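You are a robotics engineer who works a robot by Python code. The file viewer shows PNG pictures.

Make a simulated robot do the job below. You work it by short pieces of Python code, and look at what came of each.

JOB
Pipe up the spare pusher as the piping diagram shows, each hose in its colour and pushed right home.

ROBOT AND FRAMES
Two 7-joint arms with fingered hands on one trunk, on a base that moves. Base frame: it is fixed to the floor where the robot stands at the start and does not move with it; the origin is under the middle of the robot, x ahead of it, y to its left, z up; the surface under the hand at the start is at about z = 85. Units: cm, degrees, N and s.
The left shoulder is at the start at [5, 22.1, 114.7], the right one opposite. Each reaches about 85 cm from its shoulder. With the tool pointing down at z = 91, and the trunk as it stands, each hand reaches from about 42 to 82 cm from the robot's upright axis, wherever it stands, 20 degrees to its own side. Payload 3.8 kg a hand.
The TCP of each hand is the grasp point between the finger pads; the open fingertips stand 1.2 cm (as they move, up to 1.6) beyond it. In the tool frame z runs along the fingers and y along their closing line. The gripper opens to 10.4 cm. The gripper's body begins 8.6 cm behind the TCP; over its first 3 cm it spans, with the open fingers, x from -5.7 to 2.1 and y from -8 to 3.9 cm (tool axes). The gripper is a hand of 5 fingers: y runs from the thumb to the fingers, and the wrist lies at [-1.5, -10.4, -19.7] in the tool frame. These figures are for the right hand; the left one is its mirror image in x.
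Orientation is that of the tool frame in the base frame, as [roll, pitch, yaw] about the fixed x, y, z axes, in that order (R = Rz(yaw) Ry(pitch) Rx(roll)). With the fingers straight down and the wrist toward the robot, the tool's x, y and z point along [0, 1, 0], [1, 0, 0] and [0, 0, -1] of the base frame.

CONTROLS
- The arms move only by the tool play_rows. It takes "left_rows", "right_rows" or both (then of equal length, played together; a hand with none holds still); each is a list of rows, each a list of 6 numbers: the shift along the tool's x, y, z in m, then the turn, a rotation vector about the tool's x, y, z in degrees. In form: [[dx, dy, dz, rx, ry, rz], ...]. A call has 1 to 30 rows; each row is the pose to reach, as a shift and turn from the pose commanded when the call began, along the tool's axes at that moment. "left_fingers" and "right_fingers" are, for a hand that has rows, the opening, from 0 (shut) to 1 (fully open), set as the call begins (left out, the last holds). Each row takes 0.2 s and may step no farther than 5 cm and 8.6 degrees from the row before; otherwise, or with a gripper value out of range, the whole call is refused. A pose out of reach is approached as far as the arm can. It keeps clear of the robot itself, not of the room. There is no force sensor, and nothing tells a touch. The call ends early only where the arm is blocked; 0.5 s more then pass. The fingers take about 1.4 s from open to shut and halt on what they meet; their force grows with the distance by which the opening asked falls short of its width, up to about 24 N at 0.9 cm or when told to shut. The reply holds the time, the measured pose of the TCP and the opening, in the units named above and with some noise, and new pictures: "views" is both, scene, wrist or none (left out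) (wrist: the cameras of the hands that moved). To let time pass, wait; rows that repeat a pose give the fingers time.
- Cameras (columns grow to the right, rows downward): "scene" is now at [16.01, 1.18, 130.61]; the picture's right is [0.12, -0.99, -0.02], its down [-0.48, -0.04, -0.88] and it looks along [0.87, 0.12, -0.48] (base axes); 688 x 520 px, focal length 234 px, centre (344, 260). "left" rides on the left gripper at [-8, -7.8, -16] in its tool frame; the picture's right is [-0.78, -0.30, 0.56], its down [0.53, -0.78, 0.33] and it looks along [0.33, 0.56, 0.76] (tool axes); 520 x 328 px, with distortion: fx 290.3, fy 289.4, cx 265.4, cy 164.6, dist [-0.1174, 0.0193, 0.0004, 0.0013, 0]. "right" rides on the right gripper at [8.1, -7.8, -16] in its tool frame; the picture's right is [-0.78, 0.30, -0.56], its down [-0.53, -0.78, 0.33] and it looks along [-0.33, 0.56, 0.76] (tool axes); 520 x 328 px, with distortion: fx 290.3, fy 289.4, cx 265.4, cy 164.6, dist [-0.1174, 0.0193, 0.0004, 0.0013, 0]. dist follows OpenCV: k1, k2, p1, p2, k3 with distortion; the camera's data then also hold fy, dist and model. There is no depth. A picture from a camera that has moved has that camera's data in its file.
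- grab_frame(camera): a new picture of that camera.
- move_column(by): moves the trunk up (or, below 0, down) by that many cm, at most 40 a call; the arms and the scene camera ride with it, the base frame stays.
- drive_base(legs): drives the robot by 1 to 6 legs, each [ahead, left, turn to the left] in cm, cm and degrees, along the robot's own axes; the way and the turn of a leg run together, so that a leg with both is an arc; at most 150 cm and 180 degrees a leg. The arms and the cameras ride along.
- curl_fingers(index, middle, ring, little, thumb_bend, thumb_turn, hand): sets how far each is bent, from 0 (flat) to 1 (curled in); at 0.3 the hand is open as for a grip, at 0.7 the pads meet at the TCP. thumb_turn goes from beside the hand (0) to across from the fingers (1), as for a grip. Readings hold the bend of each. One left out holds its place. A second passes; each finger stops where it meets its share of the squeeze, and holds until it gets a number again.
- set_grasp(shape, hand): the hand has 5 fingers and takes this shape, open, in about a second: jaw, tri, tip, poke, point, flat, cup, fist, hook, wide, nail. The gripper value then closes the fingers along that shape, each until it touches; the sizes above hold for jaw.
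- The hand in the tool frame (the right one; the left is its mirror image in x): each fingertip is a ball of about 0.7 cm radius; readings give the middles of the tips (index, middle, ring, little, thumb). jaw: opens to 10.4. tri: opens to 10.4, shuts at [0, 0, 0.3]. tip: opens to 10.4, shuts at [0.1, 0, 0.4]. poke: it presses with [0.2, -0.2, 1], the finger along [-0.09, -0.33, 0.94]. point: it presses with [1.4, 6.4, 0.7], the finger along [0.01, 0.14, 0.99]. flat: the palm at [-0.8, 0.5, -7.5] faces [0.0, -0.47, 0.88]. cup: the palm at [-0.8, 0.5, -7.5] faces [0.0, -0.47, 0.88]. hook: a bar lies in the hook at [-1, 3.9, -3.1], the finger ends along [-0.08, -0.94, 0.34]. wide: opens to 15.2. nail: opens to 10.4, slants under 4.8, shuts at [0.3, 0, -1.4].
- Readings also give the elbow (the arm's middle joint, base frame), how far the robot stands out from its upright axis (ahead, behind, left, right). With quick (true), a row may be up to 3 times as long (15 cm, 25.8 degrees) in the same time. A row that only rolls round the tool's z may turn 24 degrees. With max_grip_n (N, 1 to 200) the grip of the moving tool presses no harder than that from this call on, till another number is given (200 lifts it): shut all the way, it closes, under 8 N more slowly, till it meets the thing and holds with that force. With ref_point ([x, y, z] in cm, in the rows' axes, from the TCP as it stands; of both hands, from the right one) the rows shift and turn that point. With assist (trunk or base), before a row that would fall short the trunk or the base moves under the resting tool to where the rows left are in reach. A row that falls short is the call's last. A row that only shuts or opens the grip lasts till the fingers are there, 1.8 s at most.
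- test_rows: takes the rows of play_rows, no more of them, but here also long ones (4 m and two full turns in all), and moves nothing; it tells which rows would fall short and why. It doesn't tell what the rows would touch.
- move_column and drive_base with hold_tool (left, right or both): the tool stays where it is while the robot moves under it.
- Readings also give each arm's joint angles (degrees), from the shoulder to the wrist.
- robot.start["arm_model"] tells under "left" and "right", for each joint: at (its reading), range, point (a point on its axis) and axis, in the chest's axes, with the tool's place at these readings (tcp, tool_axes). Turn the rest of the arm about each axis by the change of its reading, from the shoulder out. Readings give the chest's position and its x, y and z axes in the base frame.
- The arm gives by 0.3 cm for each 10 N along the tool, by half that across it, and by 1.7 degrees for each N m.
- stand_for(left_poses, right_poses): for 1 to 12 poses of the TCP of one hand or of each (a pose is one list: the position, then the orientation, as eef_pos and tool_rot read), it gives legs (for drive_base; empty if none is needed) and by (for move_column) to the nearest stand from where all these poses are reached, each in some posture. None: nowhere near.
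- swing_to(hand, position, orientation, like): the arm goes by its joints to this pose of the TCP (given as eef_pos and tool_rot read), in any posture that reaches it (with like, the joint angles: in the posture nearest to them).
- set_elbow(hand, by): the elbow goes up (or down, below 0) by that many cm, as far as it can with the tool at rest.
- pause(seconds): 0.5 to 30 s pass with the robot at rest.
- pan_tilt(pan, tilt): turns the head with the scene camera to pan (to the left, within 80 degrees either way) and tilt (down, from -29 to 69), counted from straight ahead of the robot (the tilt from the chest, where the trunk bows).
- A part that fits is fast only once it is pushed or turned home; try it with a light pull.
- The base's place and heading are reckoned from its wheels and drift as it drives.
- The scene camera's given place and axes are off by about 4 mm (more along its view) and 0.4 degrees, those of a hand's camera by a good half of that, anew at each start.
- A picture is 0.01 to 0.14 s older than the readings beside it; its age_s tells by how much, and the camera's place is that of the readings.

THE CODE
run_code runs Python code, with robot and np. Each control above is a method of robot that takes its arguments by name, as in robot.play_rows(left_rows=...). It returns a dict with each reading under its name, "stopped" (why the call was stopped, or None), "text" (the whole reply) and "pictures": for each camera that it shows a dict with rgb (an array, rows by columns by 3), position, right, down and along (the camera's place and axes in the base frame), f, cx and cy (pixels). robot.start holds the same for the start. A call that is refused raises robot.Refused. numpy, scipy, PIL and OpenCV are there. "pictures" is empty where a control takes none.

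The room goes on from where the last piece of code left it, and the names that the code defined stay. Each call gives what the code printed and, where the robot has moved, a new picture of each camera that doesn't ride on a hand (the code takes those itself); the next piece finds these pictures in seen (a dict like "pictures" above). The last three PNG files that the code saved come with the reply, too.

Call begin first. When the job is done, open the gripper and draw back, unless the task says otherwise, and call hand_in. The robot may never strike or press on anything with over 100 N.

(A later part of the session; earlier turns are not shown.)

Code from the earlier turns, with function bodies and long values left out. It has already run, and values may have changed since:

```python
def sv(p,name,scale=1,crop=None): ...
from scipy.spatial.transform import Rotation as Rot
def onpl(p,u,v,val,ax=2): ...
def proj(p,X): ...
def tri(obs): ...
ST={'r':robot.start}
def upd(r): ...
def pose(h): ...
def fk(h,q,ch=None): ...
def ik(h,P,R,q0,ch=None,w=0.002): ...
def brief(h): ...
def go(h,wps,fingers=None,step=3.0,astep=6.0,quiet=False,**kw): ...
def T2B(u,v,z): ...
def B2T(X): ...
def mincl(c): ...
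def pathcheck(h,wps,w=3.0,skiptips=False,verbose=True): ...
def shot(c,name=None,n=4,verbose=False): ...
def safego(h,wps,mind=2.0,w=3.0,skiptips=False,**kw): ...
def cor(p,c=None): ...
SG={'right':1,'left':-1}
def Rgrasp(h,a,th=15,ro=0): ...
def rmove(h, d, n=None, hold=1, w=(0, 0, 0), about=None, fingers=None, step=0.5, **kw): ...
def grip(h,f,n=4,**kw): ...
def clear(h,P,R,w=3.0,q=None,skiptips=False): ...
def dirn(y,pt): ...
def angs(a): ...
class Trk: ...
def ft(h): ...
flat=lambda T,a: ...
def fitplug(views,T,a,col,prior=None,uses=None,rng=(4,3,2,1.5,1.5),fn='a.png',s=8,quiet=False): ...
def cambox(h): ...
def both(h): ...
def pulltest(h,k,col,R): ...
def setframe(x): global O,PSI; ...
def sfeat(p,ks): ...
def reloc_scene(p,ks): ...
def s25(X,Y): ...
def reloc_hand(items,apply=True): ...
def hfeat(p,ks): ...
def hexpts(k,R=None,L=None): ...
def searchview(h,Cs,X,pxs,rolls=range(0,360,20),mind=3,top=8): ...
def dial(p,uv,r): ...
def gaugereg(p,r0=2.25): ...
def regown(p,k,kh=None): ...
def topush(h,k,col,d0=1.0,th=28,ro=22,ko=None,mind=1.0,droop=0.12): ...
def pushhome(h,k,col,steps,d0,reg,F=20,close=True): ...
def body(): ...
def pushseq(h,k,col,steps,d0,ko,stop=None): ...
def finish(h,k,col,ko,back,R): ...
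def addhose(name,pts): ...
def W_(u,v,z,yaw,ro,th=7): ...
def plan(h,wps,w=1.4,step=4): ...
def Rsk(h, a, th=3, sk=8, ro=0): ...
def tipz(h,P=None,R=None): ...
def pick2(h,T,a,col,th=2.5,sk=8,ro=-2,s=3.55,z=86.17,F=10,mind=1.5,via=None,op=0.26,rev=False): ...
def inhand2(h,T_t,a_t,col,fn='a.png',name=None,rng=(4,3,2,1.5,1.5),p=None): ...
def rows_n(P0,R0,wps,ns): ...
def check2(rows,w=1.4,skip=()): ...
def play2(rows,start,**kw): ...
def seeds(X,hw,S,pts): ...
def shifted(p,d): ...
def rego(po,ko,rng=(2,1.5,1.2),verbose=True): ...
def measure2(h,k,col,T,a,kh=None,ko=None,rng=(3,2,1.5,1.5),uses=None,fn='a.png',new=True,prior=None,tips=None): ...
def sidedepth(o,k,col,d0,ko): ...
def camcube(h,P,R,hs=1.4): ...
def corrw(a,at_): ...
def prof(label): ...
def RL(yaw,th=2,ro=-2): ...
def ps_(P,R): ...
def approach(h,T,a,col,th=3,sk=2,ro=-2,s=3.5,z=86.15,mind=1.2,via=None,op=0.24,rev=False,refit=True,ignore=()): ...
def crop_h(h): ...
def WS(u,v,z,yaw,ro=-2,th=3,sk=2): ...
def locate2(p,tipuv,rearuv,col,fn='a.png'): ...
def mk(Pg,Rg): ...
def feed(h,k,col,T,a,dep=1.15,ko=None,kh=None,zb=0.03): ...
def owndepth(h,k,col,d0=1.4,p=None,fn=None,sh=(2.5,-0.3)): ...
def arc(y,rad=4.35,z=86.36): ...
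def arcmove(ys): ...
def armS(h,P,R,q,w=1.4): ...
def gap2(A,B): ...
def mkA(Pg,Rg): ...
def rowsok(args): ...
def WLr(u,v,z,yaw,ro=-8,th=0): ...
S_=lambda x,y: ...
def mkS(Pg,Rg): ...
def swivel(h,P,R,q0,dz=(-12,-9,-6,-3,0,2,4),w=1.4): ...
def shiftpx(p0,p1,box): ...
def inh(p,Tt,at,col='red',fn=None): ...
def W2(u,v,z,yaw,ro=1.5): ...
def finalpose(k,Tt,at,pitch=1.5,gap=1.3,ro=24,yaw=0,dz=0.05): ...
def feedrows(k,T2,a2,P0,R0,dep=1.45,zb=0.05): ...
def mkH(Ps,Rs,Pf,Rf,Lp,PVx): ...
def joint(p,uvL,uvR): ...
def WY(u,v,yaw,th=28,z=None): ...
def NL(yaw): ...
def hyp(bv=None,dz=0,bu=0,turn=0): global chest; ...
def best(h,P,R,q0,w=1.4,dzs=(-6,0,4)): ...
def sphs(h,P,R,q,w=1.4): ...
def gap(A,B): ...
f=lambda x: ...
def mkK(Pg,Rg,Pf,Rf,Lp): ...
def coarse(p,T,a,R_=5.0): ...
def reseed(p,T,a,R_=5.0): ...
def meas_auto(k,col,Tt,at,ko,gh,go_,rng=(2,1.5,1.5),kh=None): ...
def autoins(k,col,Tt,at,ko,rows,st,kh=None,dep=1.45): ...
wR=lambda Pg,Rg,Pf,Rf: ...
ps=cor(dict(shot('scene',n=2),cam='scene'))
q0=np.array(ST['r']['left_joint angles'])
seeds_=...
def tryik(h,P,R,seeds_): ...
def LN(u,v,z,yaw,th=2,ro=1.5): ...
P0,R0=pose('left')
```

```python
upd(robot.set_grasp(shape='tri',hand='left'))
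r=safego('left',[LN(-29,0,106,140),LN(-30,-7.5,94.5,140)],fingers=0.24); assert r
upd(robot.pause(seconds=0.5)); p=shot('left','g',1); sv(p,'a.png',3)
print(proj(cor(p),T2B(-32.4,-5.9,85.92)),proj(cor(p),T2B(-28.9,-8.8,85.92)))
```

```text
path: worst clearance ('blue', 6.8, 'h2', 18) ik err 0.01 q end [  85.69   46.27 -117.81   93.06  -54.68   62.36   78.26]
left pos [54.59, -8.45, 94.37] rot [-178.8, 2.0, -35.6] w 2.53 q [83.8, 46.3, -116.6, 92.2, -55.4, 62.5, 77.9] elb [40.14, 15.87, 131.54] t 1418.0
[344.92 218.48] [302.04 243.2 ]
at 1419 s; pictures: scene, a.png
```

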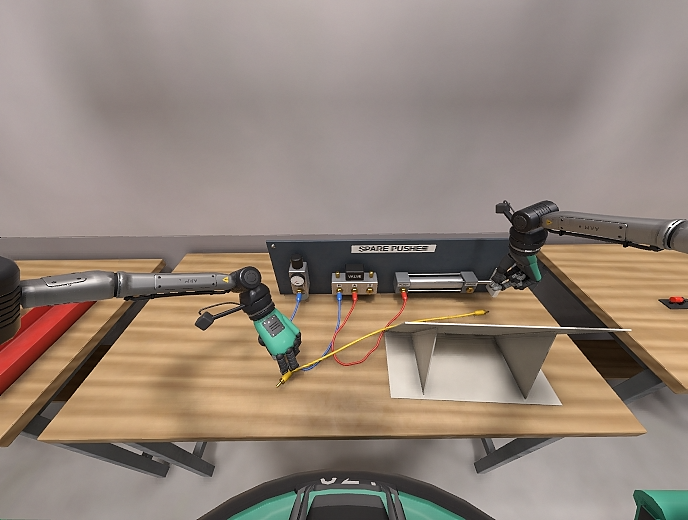

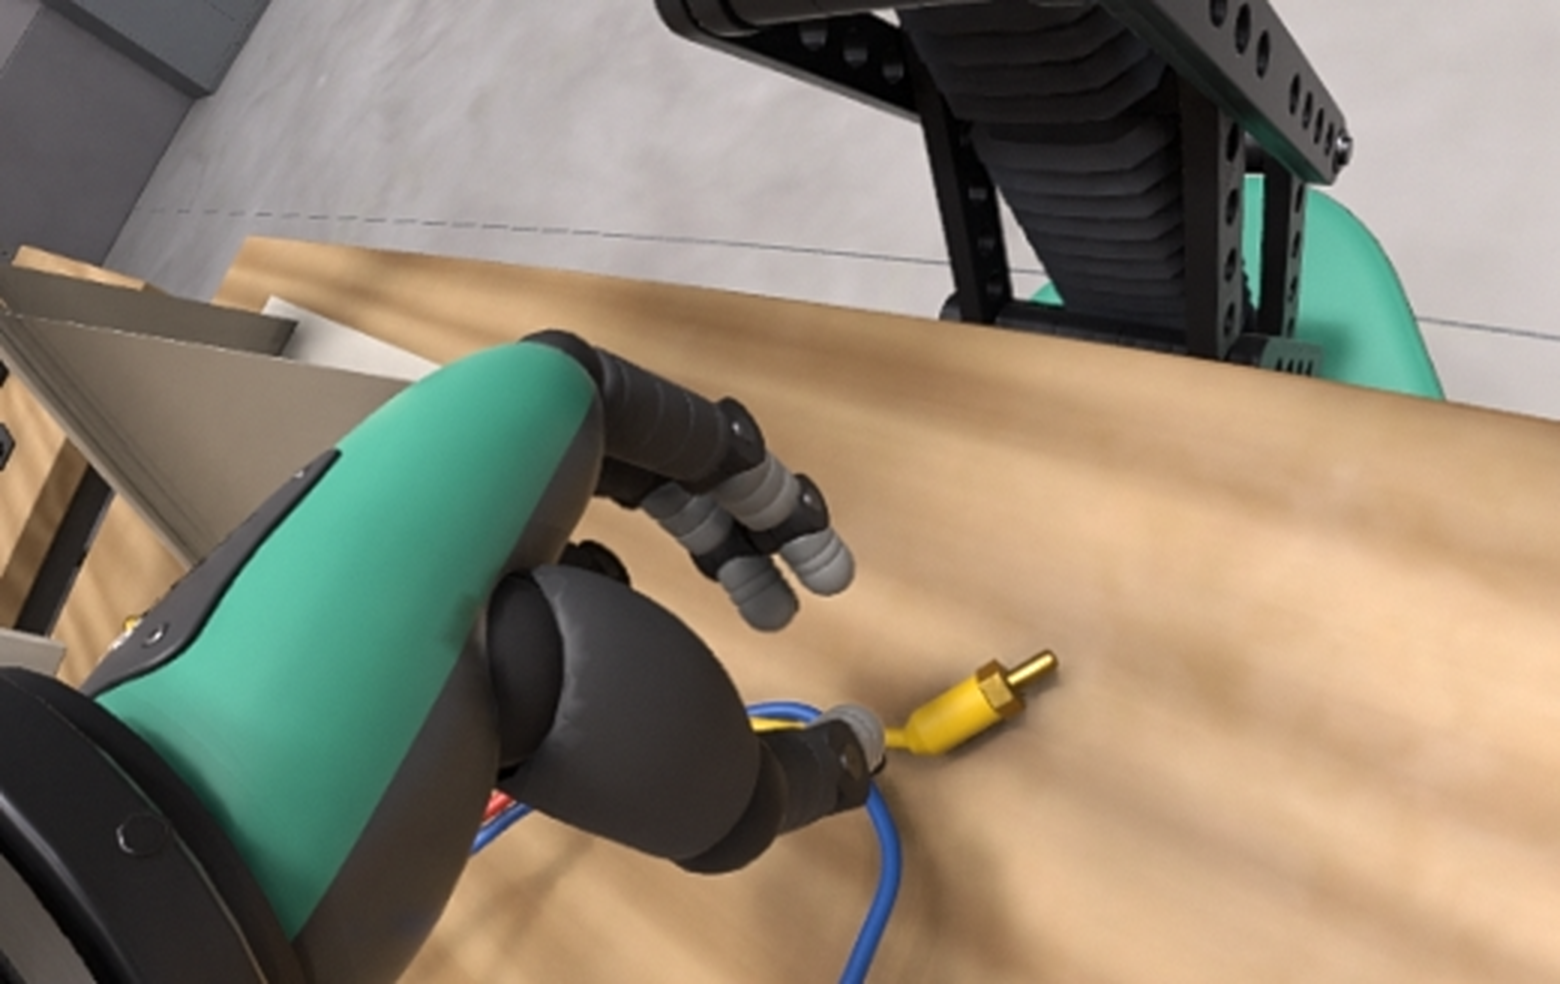

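```python
g1=p
T,a=locate2(g1,(1057/3,657/3),(910/3,737/3),'yellow',fn=None)
r=safego('left',[LN(-33,-17,97,150)]); assert r
upd(robot.pause(seconds=0.5)); g2=shot('left','g2',1); sv(g2,'b.png',2)
print(proj(cor(g2),T))
```

```text
seed [-32.58  -5.27  85.92] (np.float64(139.11094836498523), np.float64(0.0)) 5.068946178636611
plug tip [-32.59  -5.38  85.93] yaw,pitch [140.99   0.04] n [62] sd [0.02 0.03 0.06 0.49 0.57]
path: worst clearance ('blue', 7.4, 'h2', 0) ik err 0.01 q end [  87.31   40.19 -117.48  102.83  -58.78   49.24  101.51]
left pos [52.71, -18.34, 97.01] rot [-178.5, 2.2, -25.8] w 2.53 q [86.8, 40.0, -116.7, 102.7, -59.3, 49.8, 102.1] elb [42.07, 13.38, 132.61] t 1419.9
[448.57 325.31]
at 1420 s; pictures: scene, b.png
```

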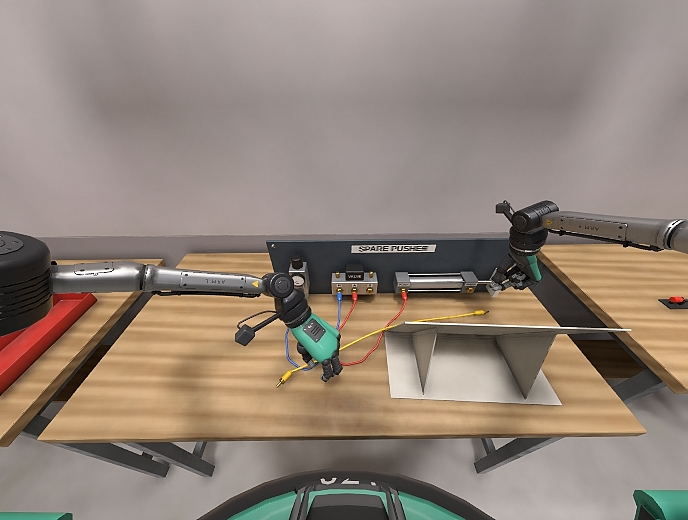

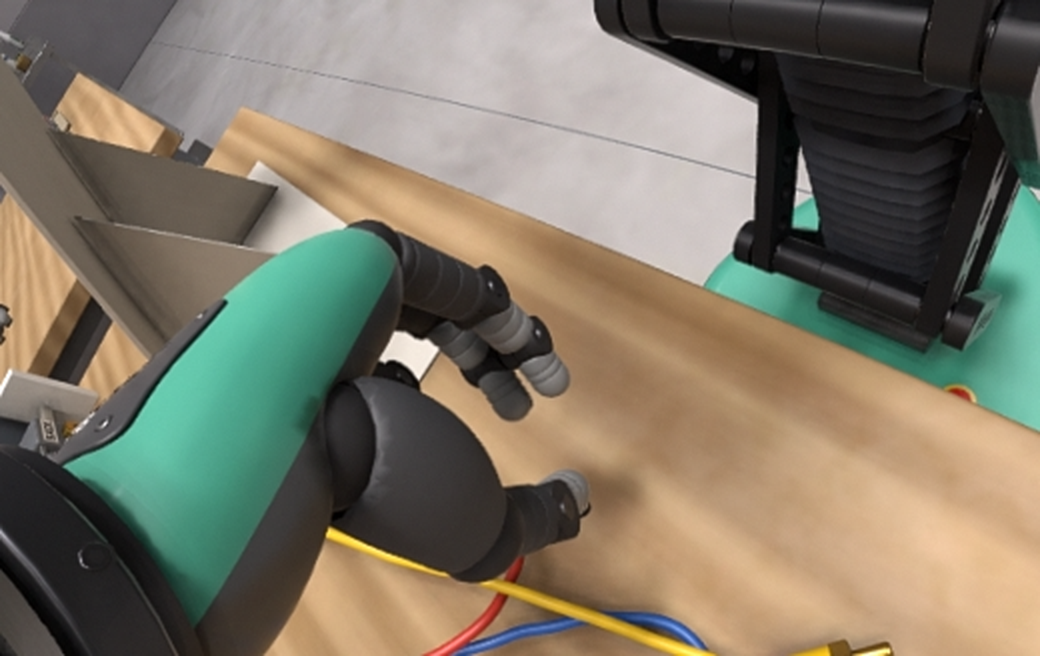

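```python
r=safego('left',[LN(-25,-8,96,165)]); assert r
upd(robot.pause(seconds=0.5)); g2=shot('left','g2',1); sv(g2,'b.png',2)
print(proj(cor(g2),T))
```

```text
path: worst clearance ('blue', 6.8, 'h2', 4) ik err 0.0 q end [  84.2    48.33 -114.25   89.47  -52.65   53.02   94.52]
left pos [59.89, -8.19, 96.11] rot [-178.8, 2.1, -10.9] w 2.53 q [83.8, 48.4, -113.3, 88.8, -52.6, 54.0, 94.1] elb [39.11, 16.53, 131.78] t 1421.8
[406.15 196.8 ]
at 1422 s; pictures: scene, b.png
```

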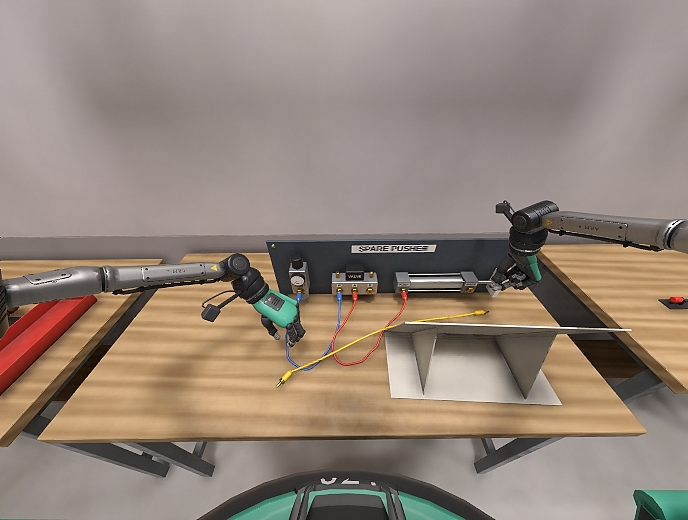

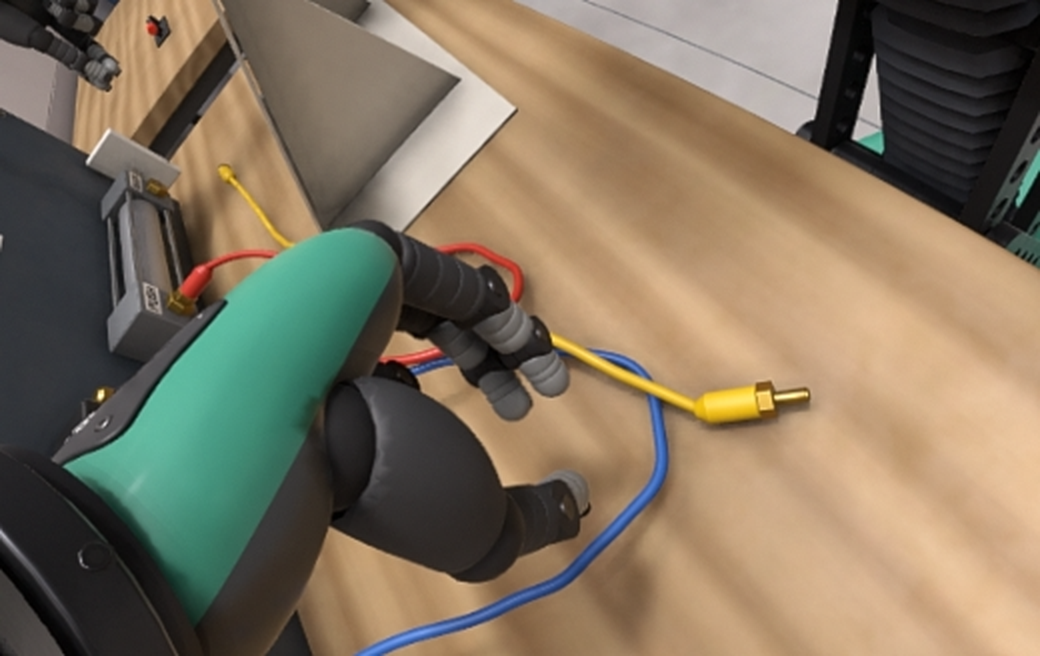

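```python
c1,c2=cor(g1),cor(g2)
T1,e=tri([(c1,1057/3-0.33,657/3-0.33),(c2,810/2-0.25,395/2-0.25)]); R1,e2=tri([(c1,905/3,738/3),(c2,697/2,409/2)]); print(B2T(T1),e,B2T(R1),e2)
a1=(T1-R1)/np.linalg.norm(T1-R1)
T,a=fitplug([c1,c2],T1,a1,'yellow',rng=(3,2,1.5,1.5))
for uv in [(660,450),(655,490),(655,410),(620,357),(570,577)]: print(uv,B2T(onpl(c2,uv[0]/2,uv[1]/2,85.6)))
```

```text
[-32.72  -5.98  83.88] [0.03 0.03] [-28.67  -8.42  86.52] [0.04 0.04]
plug tip [-32.78  -6.25  83.32] yaw,pitch [153.77 -36.65] n [51, 51] sd [0.03 0.08 0.24 0.72 1.27]
(660, 450) [-25.95  -8.62  85.6 ]
(655, 490) [-24.49  -7.39  85.6 ]
(655, 410) [-27.11 -10.25  85.6 ]
(620, 357) [-27.71 -13.75  85.6 ]
(570, 577) [-18.45  -7.19  85.6 ]
at 1422 s; pictures: a.png
```

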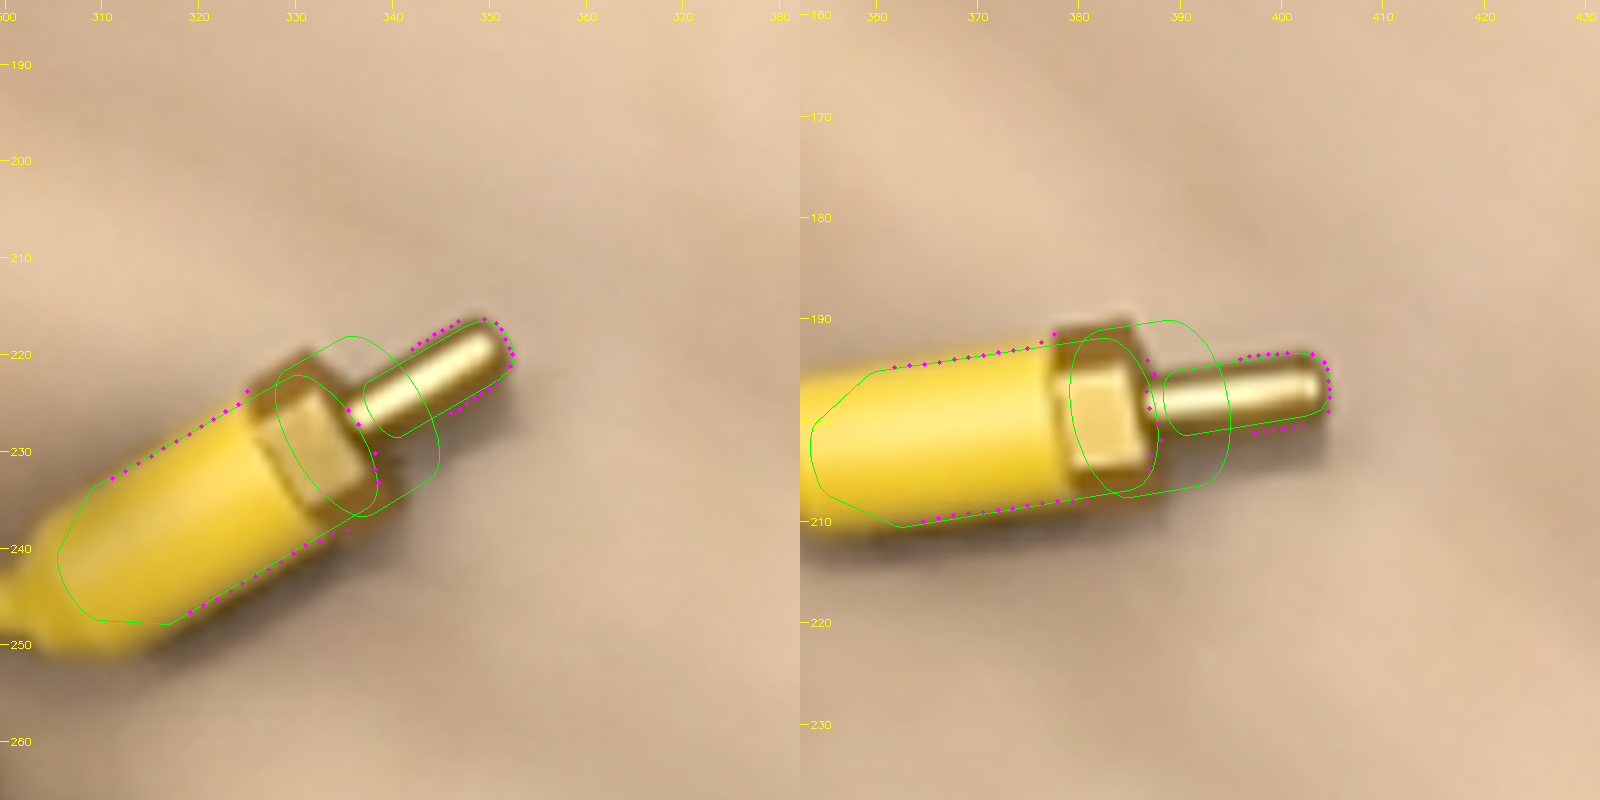

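```python
T,a=locate2(g1,(1057/3,657/3),(910/3,737/3),'yellow',fn=None)
yaw=angs(a)[0]; Xc=T-3.35*a; c=B2T(Xc); print(c,yaw)
r=safego('left',[LN(c[0],c[1],93,yaw),LN(c[0],c[1],88.2,yaw)],mind=1.0,w=2.5,step=2); assert r
upd(robot.pause(seconds=0.5)); g=shot('left','g',1); pc=cor(g)
T=reseed(pc,T,a); T[2]=85.92
T,a=fitplug([pc],T,a,'yellow',flat,rng=(3,2,1.5,1.5)); print(tipz('left'),ft('left'))
```

```text
seed [-32.58  -5.27  85.92] (np.float64(139.11094836498523), np.float64(0.0)) 5.068946178636611
plug tip [-32.59  -5.38  85.93] yaw,pitch [140.99   0.04] n [62] sd [0.02 0.03 0.06 0.49 0.57]
[-29.99  -7.49  85.93] 140.98781272921119
path: worst clearance ('table', 1.8, 'h1', 4) ik err 0.01 q end [  75.08   41.67 -115.58   83.25  -56.29   58.8    73.4 ]
left pos [54.7, -8.39, 88.1] rot [-178.3, 2.0, -34.7] w 2.53 q [76.2, 41.5, -116.8, 83.8, -55.8, 58.1, 73.7] elb [40.82, 13.55, 128.07] t 1424.1
  coarse [-0.5  1.5] 0.112
plug tip [-32.45  -5.41  85.93] yaw,pitch [141.43  -0.05] n [53] sd [0.02 0.03 0.06 0.5  0.57]
[87.66 87.63 87.88] [[-0.87, 1.83, 0.43], [-0.06, -2.0, 0.3]]
at 1425 s; pictures: scene, a.png
```

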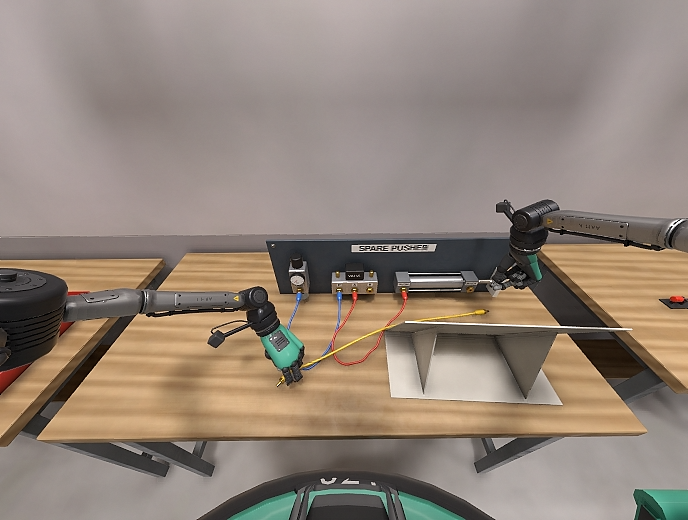

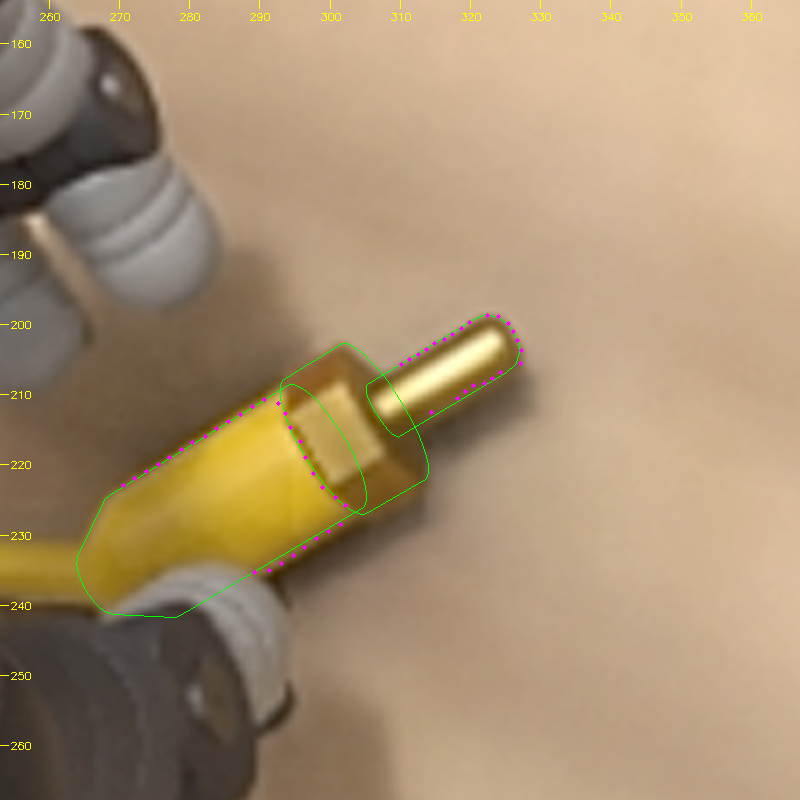

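```python
yaw=angs(a)[0]; Xc=T-3.35*a; c=B2T(Xc)
tk=Trk('left'); tk.to(*LN(c[0],c[1],86.3,yaw,2,3.0)); print(tipz('left'))
grip('left',0,7,max_grip_n=6); print(tipz('left'))
rmove('left',[0,0,-0.1]); grip('left',0,3,max_grip_n=10); print(tipz('left'))
g=shot('left','g',1); sv(g,'a.png',5,(220,150,360,270))
```

```text
to [-29.83  -7.5   86.3 ] meas-target [-0.19 -0.09  0.02] [-0.21 -0.07 -0.  ] [0.02 0.37 0.19] w 2.57
[85.84 85.88 86.12]
grip 1.09 [0.66, 0.66, 1.0, 1.0, 0.65, 1.0] [[-0.79, 1.21, 0.35], [0.95, 1.29, 0.39], [0.09, -1.4, 0.27]]
[85.95 85.84 86.12]
rmove left asked [ 0.   0.  -0.1] got [ 0.02 -0.02 -0.04] rot [-0.03 -0.03 -0.02] at [-30.01  -7.61  86.29] w 1.23
grip 1.1 [0.66, 0.67, 1.0, 1.0, 0.66, 1.0] [[-0.89, 1.14, 0.41], [0.95, 1.29, 0.39], [0.09, -1.4, 0.27]]
[85.85 85.79 86.08]
at 1429 s; pictures: scene, a.png
```

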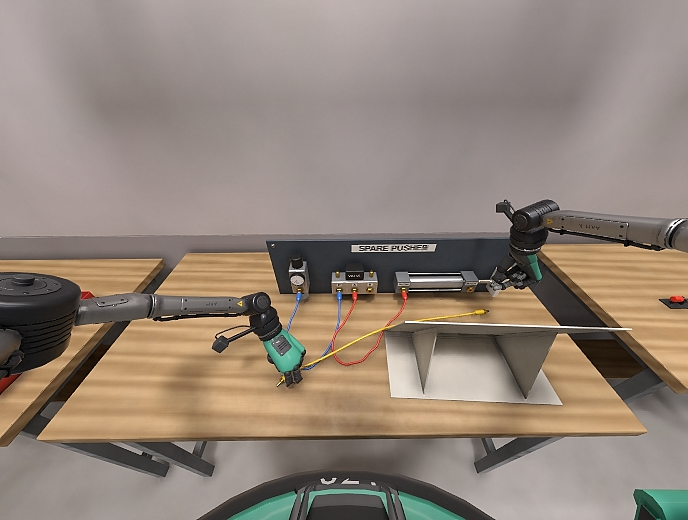

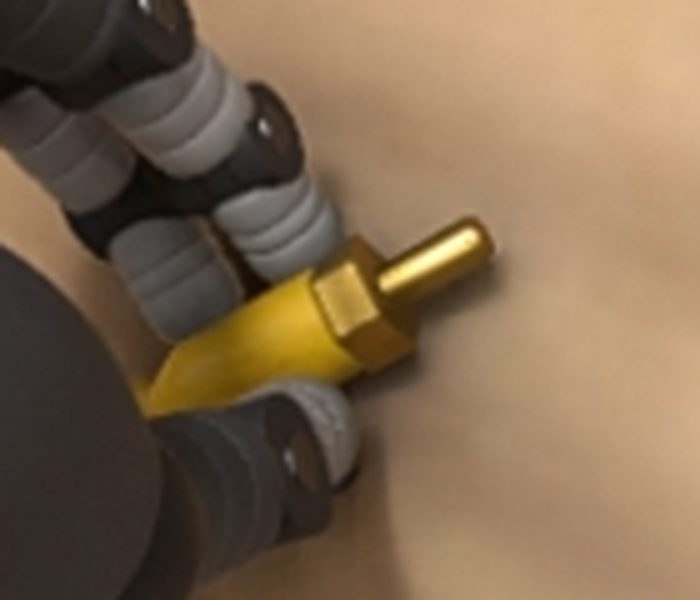

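```python
r=go('left',[LN(-30.3,-7,87.3,138,2,3),LN(-33.5,3,87.5,120,2,3),LN(-36,16,87.5,110,2,3)],step=1.5,astep=3)
ps=cor(dict(shot('scene',n=1),cam='scene')); sv(ps,'a.png',4,(150,250,520,440)); g=shot('left','g',1); sv(g,'b.png',5,(220,150,360,270))
```

```text
left pos [46.37, 14.21, 87.37] rot [-176.7, 2.0, -66.0] w 1.1 q [77.8, 63.1, -122.7, 83.9, -70.4, 74.4, 31.7] elb [32.41, 20.6, 130.4] t 1433.3
at 1433 s; pictures: scene, a.png, b.png
```

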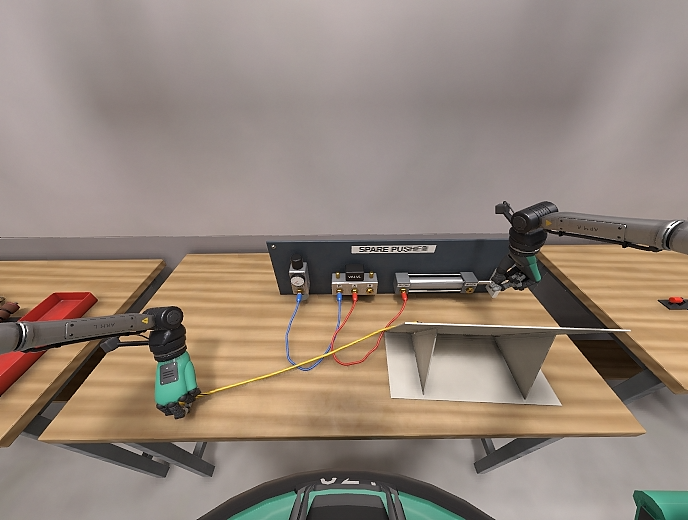

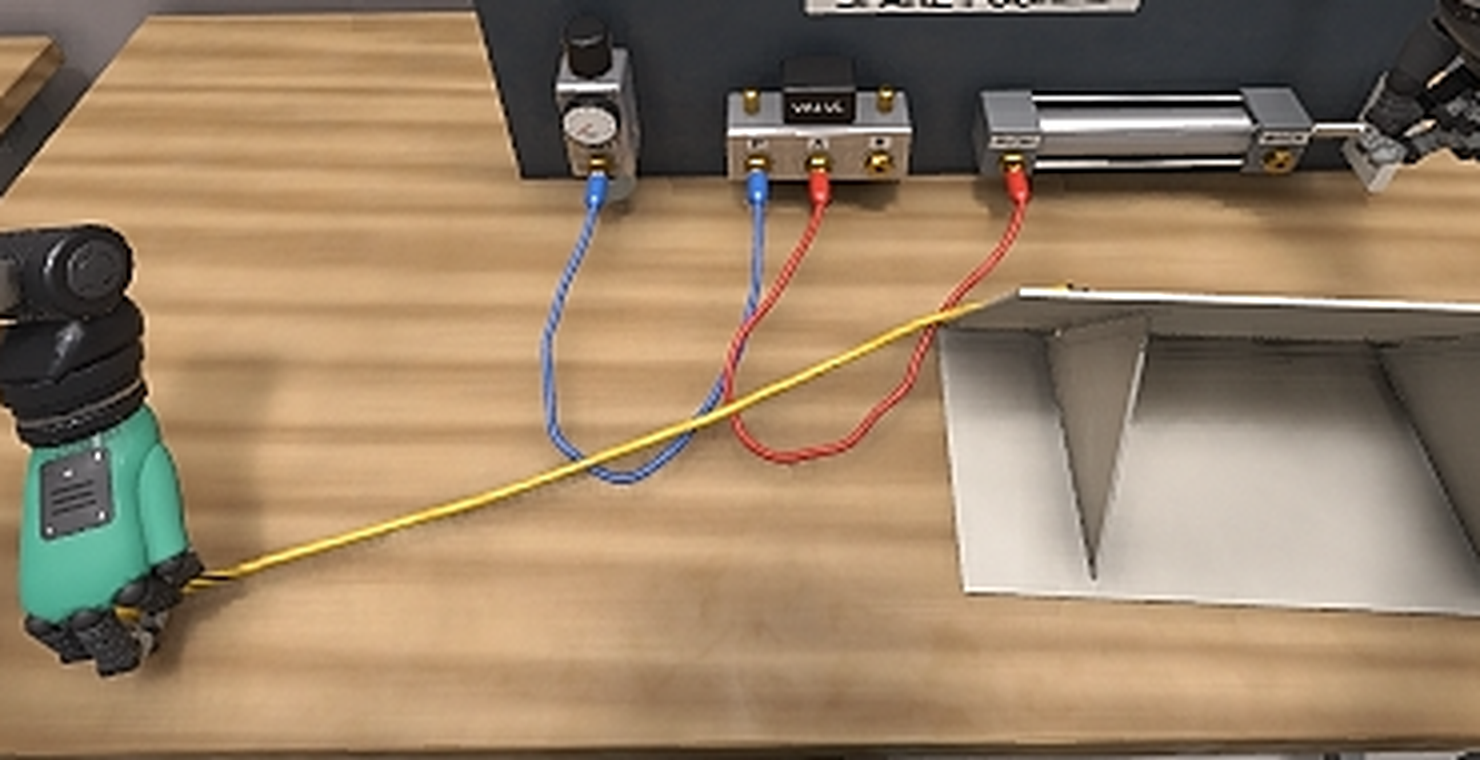

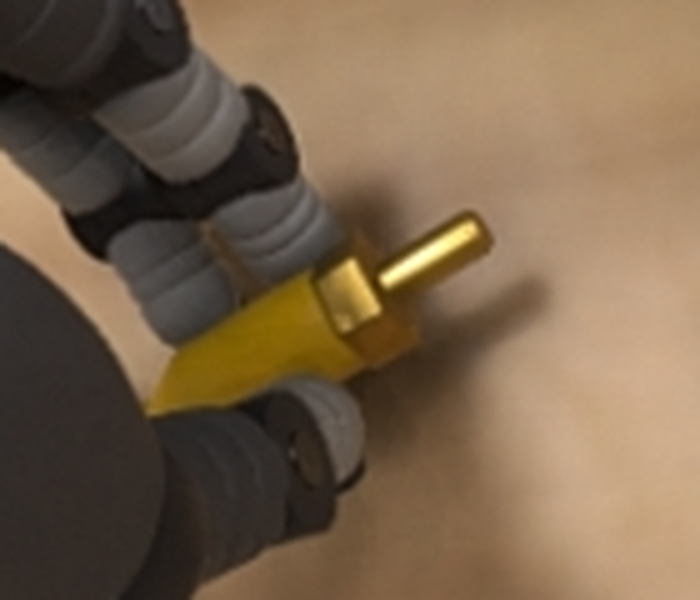

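```python
r=go('left',[LN(-37.5,23,87.8,108,2,3),LN(-38.5,30,87.8,106,2,3)],step=1.2,astep=3)
ps=cor(dict(shot('scene',n=1),cam='scene')); sv(ps,'a.png',4,(100,250,470,440)); g=shot('left','g',1); sv(g,'b.png',5,(220,150,360,270))
```

```text
left pos [42.17, 27.94, 87.68] rot [-177.3, 2.0, -69.3] w 1.12 q [74.6, 70.1, -121.8, 68.7, -71.6, 79.2, 8.4] elb [28.88, 22.08, 130.56] t 1436.3
at 1437 s; pictures: scene, a.png, b.png
```

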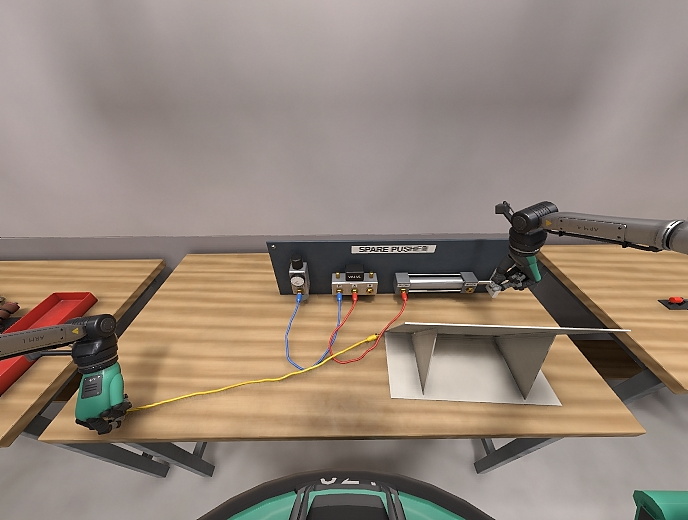

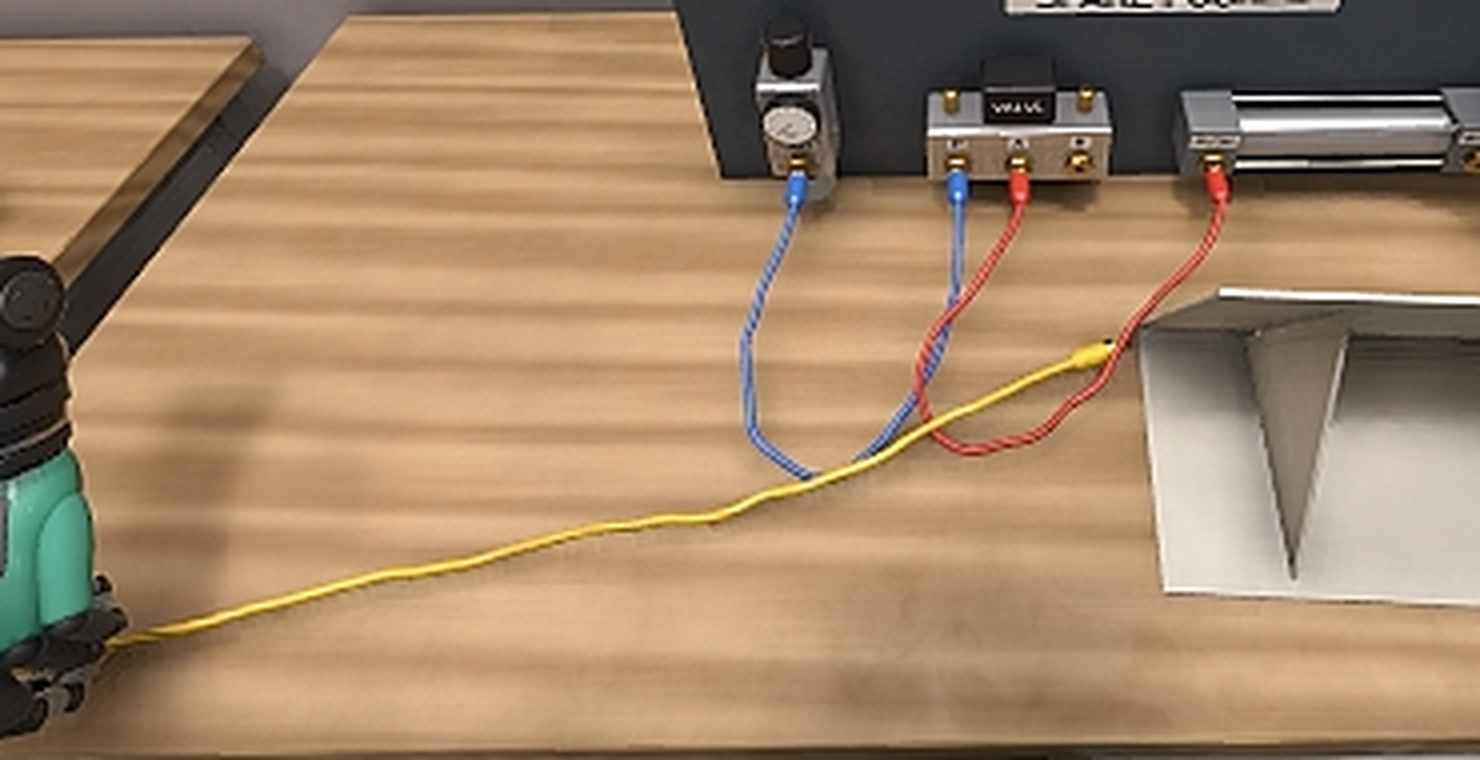

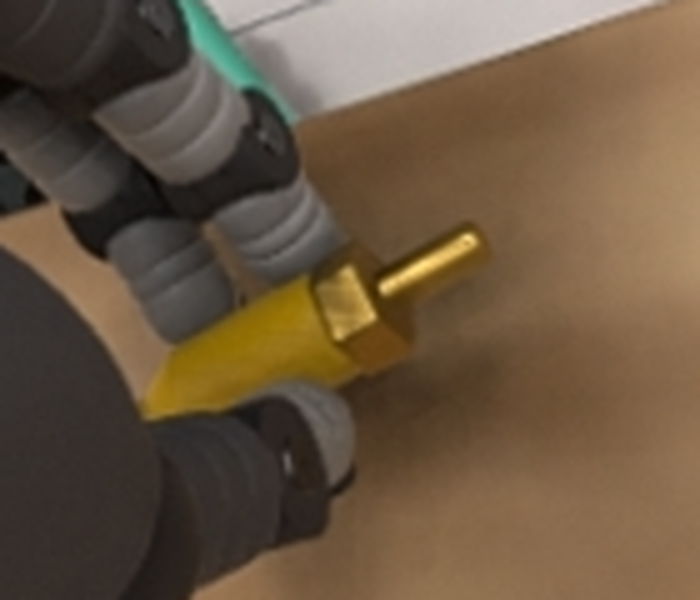

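```python
rmove('left',[0,0,-1.3],step=0.7)
ps=cor(dict(shot('scene',n=3),cam='scene')); sv(ps,'a.png',10,(290,305,400,385))
f_=lambda x,y,z=85.6:B2T(onpl(ps,100+x/4,250+y/4,z)).round(1)
print('R',f_(1110,350,85.92),f_(1072,360,85.92))
print('red',[f_(*x) for x in [(1105,380),(1050,428),(975,452),(930,425)]],f_(920,370,87))
for yaw in (-60,-45):
  for (u,v) in [(-21.5,-27)]:
    P,R=W2(u,v,86.2,yaw); print(yaw,best('right',P,R,np.array([60,70,-130,90,60,60,0.]))); print(tryik('right',P,R,[np.array(ST['r']['right_joint angles'])]))
brief('right')
```

```text
rmove left asked [ 0.   0.  -1.3] got [-0.04  0.1  -1.29] rot [-0.02  0.01  0.04] at [-38.56  30.13  86.5 ] w 1.05
R [-19.  -33.4  85.9] [-19.7 -30.4  85.9]
red [array([-21.2, -32.7,  85.6]), array([-24.9, -28.3,  85.6]), array([-26.5, -22.9,  85.6]), array([-24.5, -19.7,  85.6])] [-21. -19.  87.]
-60 unreach 2.4
[]
-45 unreach 2.1
[]
right pos [77.41, -63.67, 102.78] rot [-156.1, 0.3, 9.5] w 0.01 q [98.7, 51.8, -122.9, 69.2, -88.5, 70.5, -76.7] elb [45.7, -69.33, 136.64] t 1437.6
at 1438 s; pictures: scene, a.png
```

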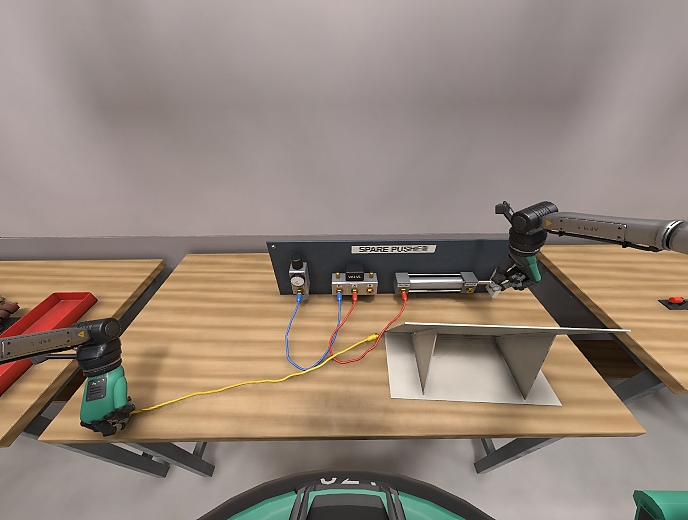

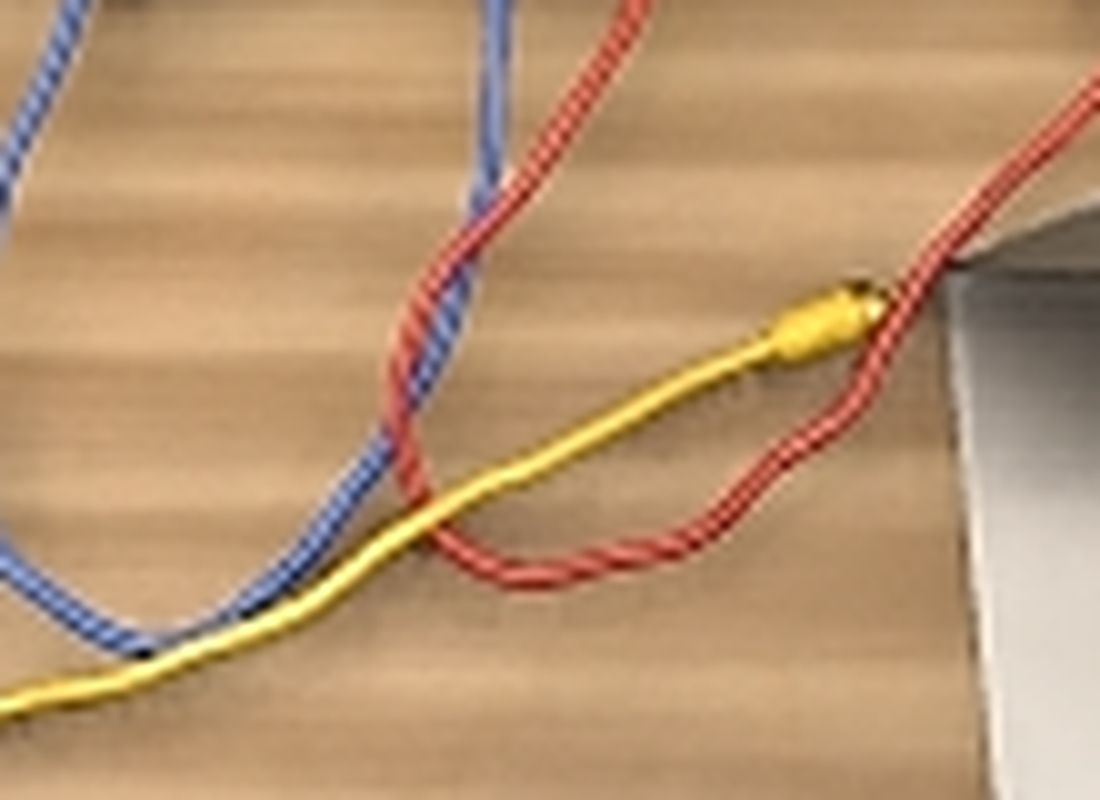

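```python
r=go('left',[LN(-38,31,87.2,104,2,3),LN(-36.5,36.5,87.2,98,2,3)],step=0.8,astep=3)
ps=cor(dict(shot('scene',n=2),cam='scene')); sv(ps,'a.png',10,(290,305,400,385)); g=shot('left','g',1); sv(g,'b.png',5,(220,150,360,270))
```

```text
left pos [43.41, 34.49, 87.33] rot [-176.9, 2.1, -77.9] w 1.06 q [69.3, 62.5, -120.3, 48.7, -70.9, 80.8, -10.2] elb [31.87, 20.53, 128.29] t 1440.0
at 1440 s; pictures: scene, a.png, b.png
```

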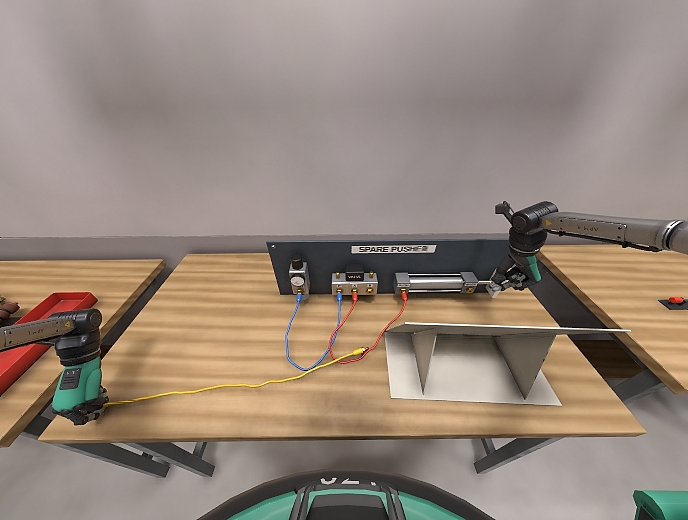

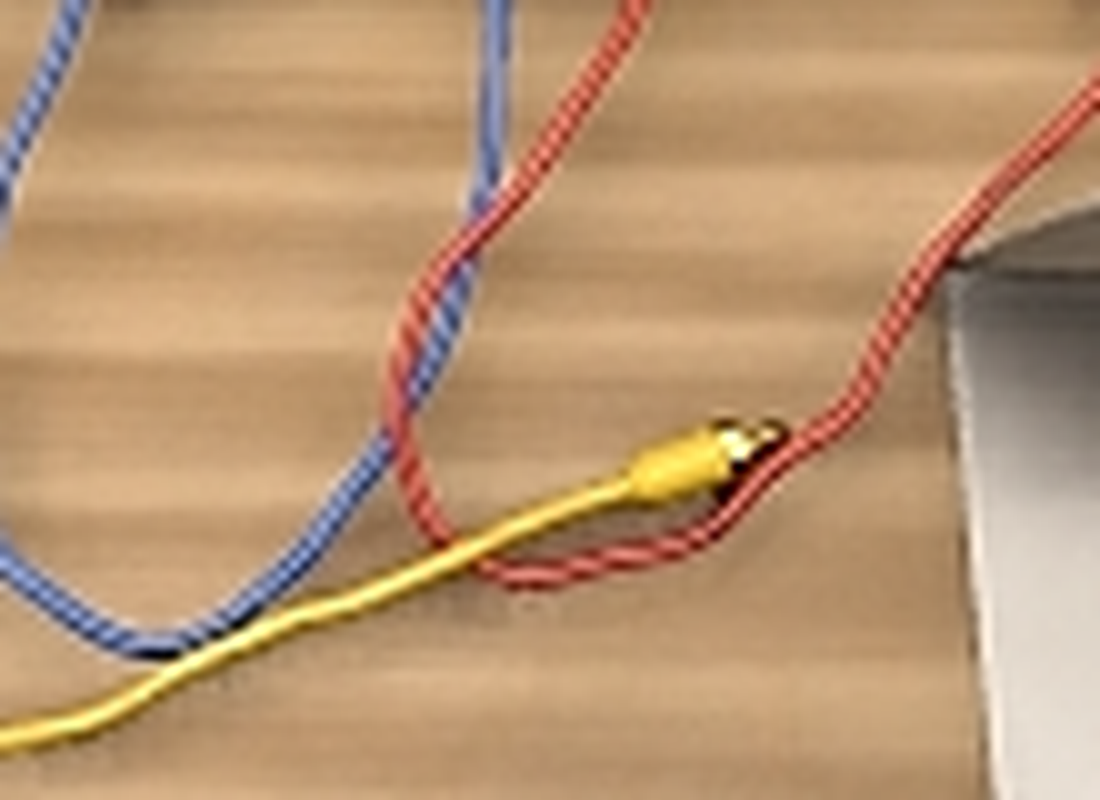

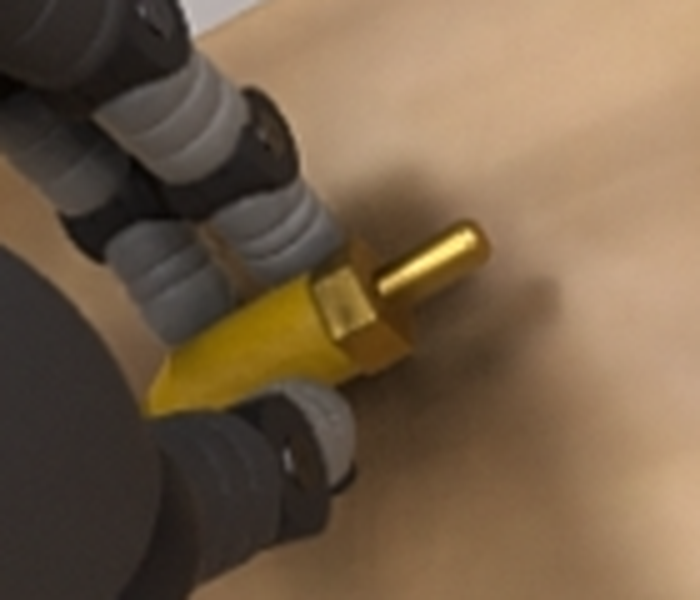

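```python
wps=[LN(-33,41.5,87.2,92,6,3)]
w_=pathcheck('left',wps,1.3,True)
plan('left',wps+[LN(-33,41.5,86.4,92,6,3)])
```

```text
path: worst clearance ('table', 2.7, 'h7', 2) ik err 0.85 q end [  58.97   44.87 -118.09   12.67  -67.88   83.87  -28.63]
[-35.  39.  87.] [  66.   56. -120.   36.  -70.   82.  -17.] [-48.  22. 126.] 0.0 {'table': (0.8, 'h1')}
[-33.  42.  87.] [  59.   45. -118.   13.  -68.   84.  -28.] [-45.  18. 123.] 0.3 {'table': (0.7, 'h1')}
[-33.  42.  86.] [  58.   44. -118.   11.  -67.   83.  -29.] [-45.  17. 122.] 0.6 {'table': (-0.1, 'h1')}
at 1440 s; pictures: none, as the robot has not moved
```

```python
r=go('left',[LN(-34.5,39.3,87.1,93,3,3),LN(-34.5,39.3,86.45,93,3,3)],step=0.6,astep=3)
grip('left',0.24,4); rmove('left',[0,0,3],step=1)
r=safego('left',[LN(-34,30,97,80,5,2)],mind=0.5,w=2.5); 
ps=cor(dict(shot('scene',n=2),cam='scene')); sv(ps,'a.png',4,(50,280,420,440)); sv(ps,'b.png',10,(290,305,400,385))
```

```text
left pos [45.45, 37.69, 86.49] rot [-177.1, 3.3, -82.4] w 1.07 q [61.6, 50.9, -118.3, 25.6, -67.9, 82.5, -23.6] elb [35.31, 16.68, 124.25] t 1441.9
grip 2.42 [0.6, 0.61, 0.95, 0.96, 0.61, 1.0] [[-0.89, 2.05, 0.37], [0.89, 1.87, 0.45], [0.16, -2.09, 0.38]]
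rmove left asked [0. 0. 3.] got [-0.02  0.02  3.09] rot [0.01 0.13 0.04] at [-34.34  39.5   89.38] w 2.43
path: worst clearance ('table', 4.3, 'h1', 0) ik err 0.03 q end [  89.23   74.22 -120.47   83.4   -91.9    93.86    0.47]
left pos [46.5, 28.39, 97.05] rot [-178.0, 5.3, -95.8] w 2.43 q [89.6, 74.7, -120.7, 84.0, -92.4, 93.8, 0.4] elb [27.49, 22.93, 133.84] t 1446.4
at 1446 s; pictures: scene, a.png, b.png
```

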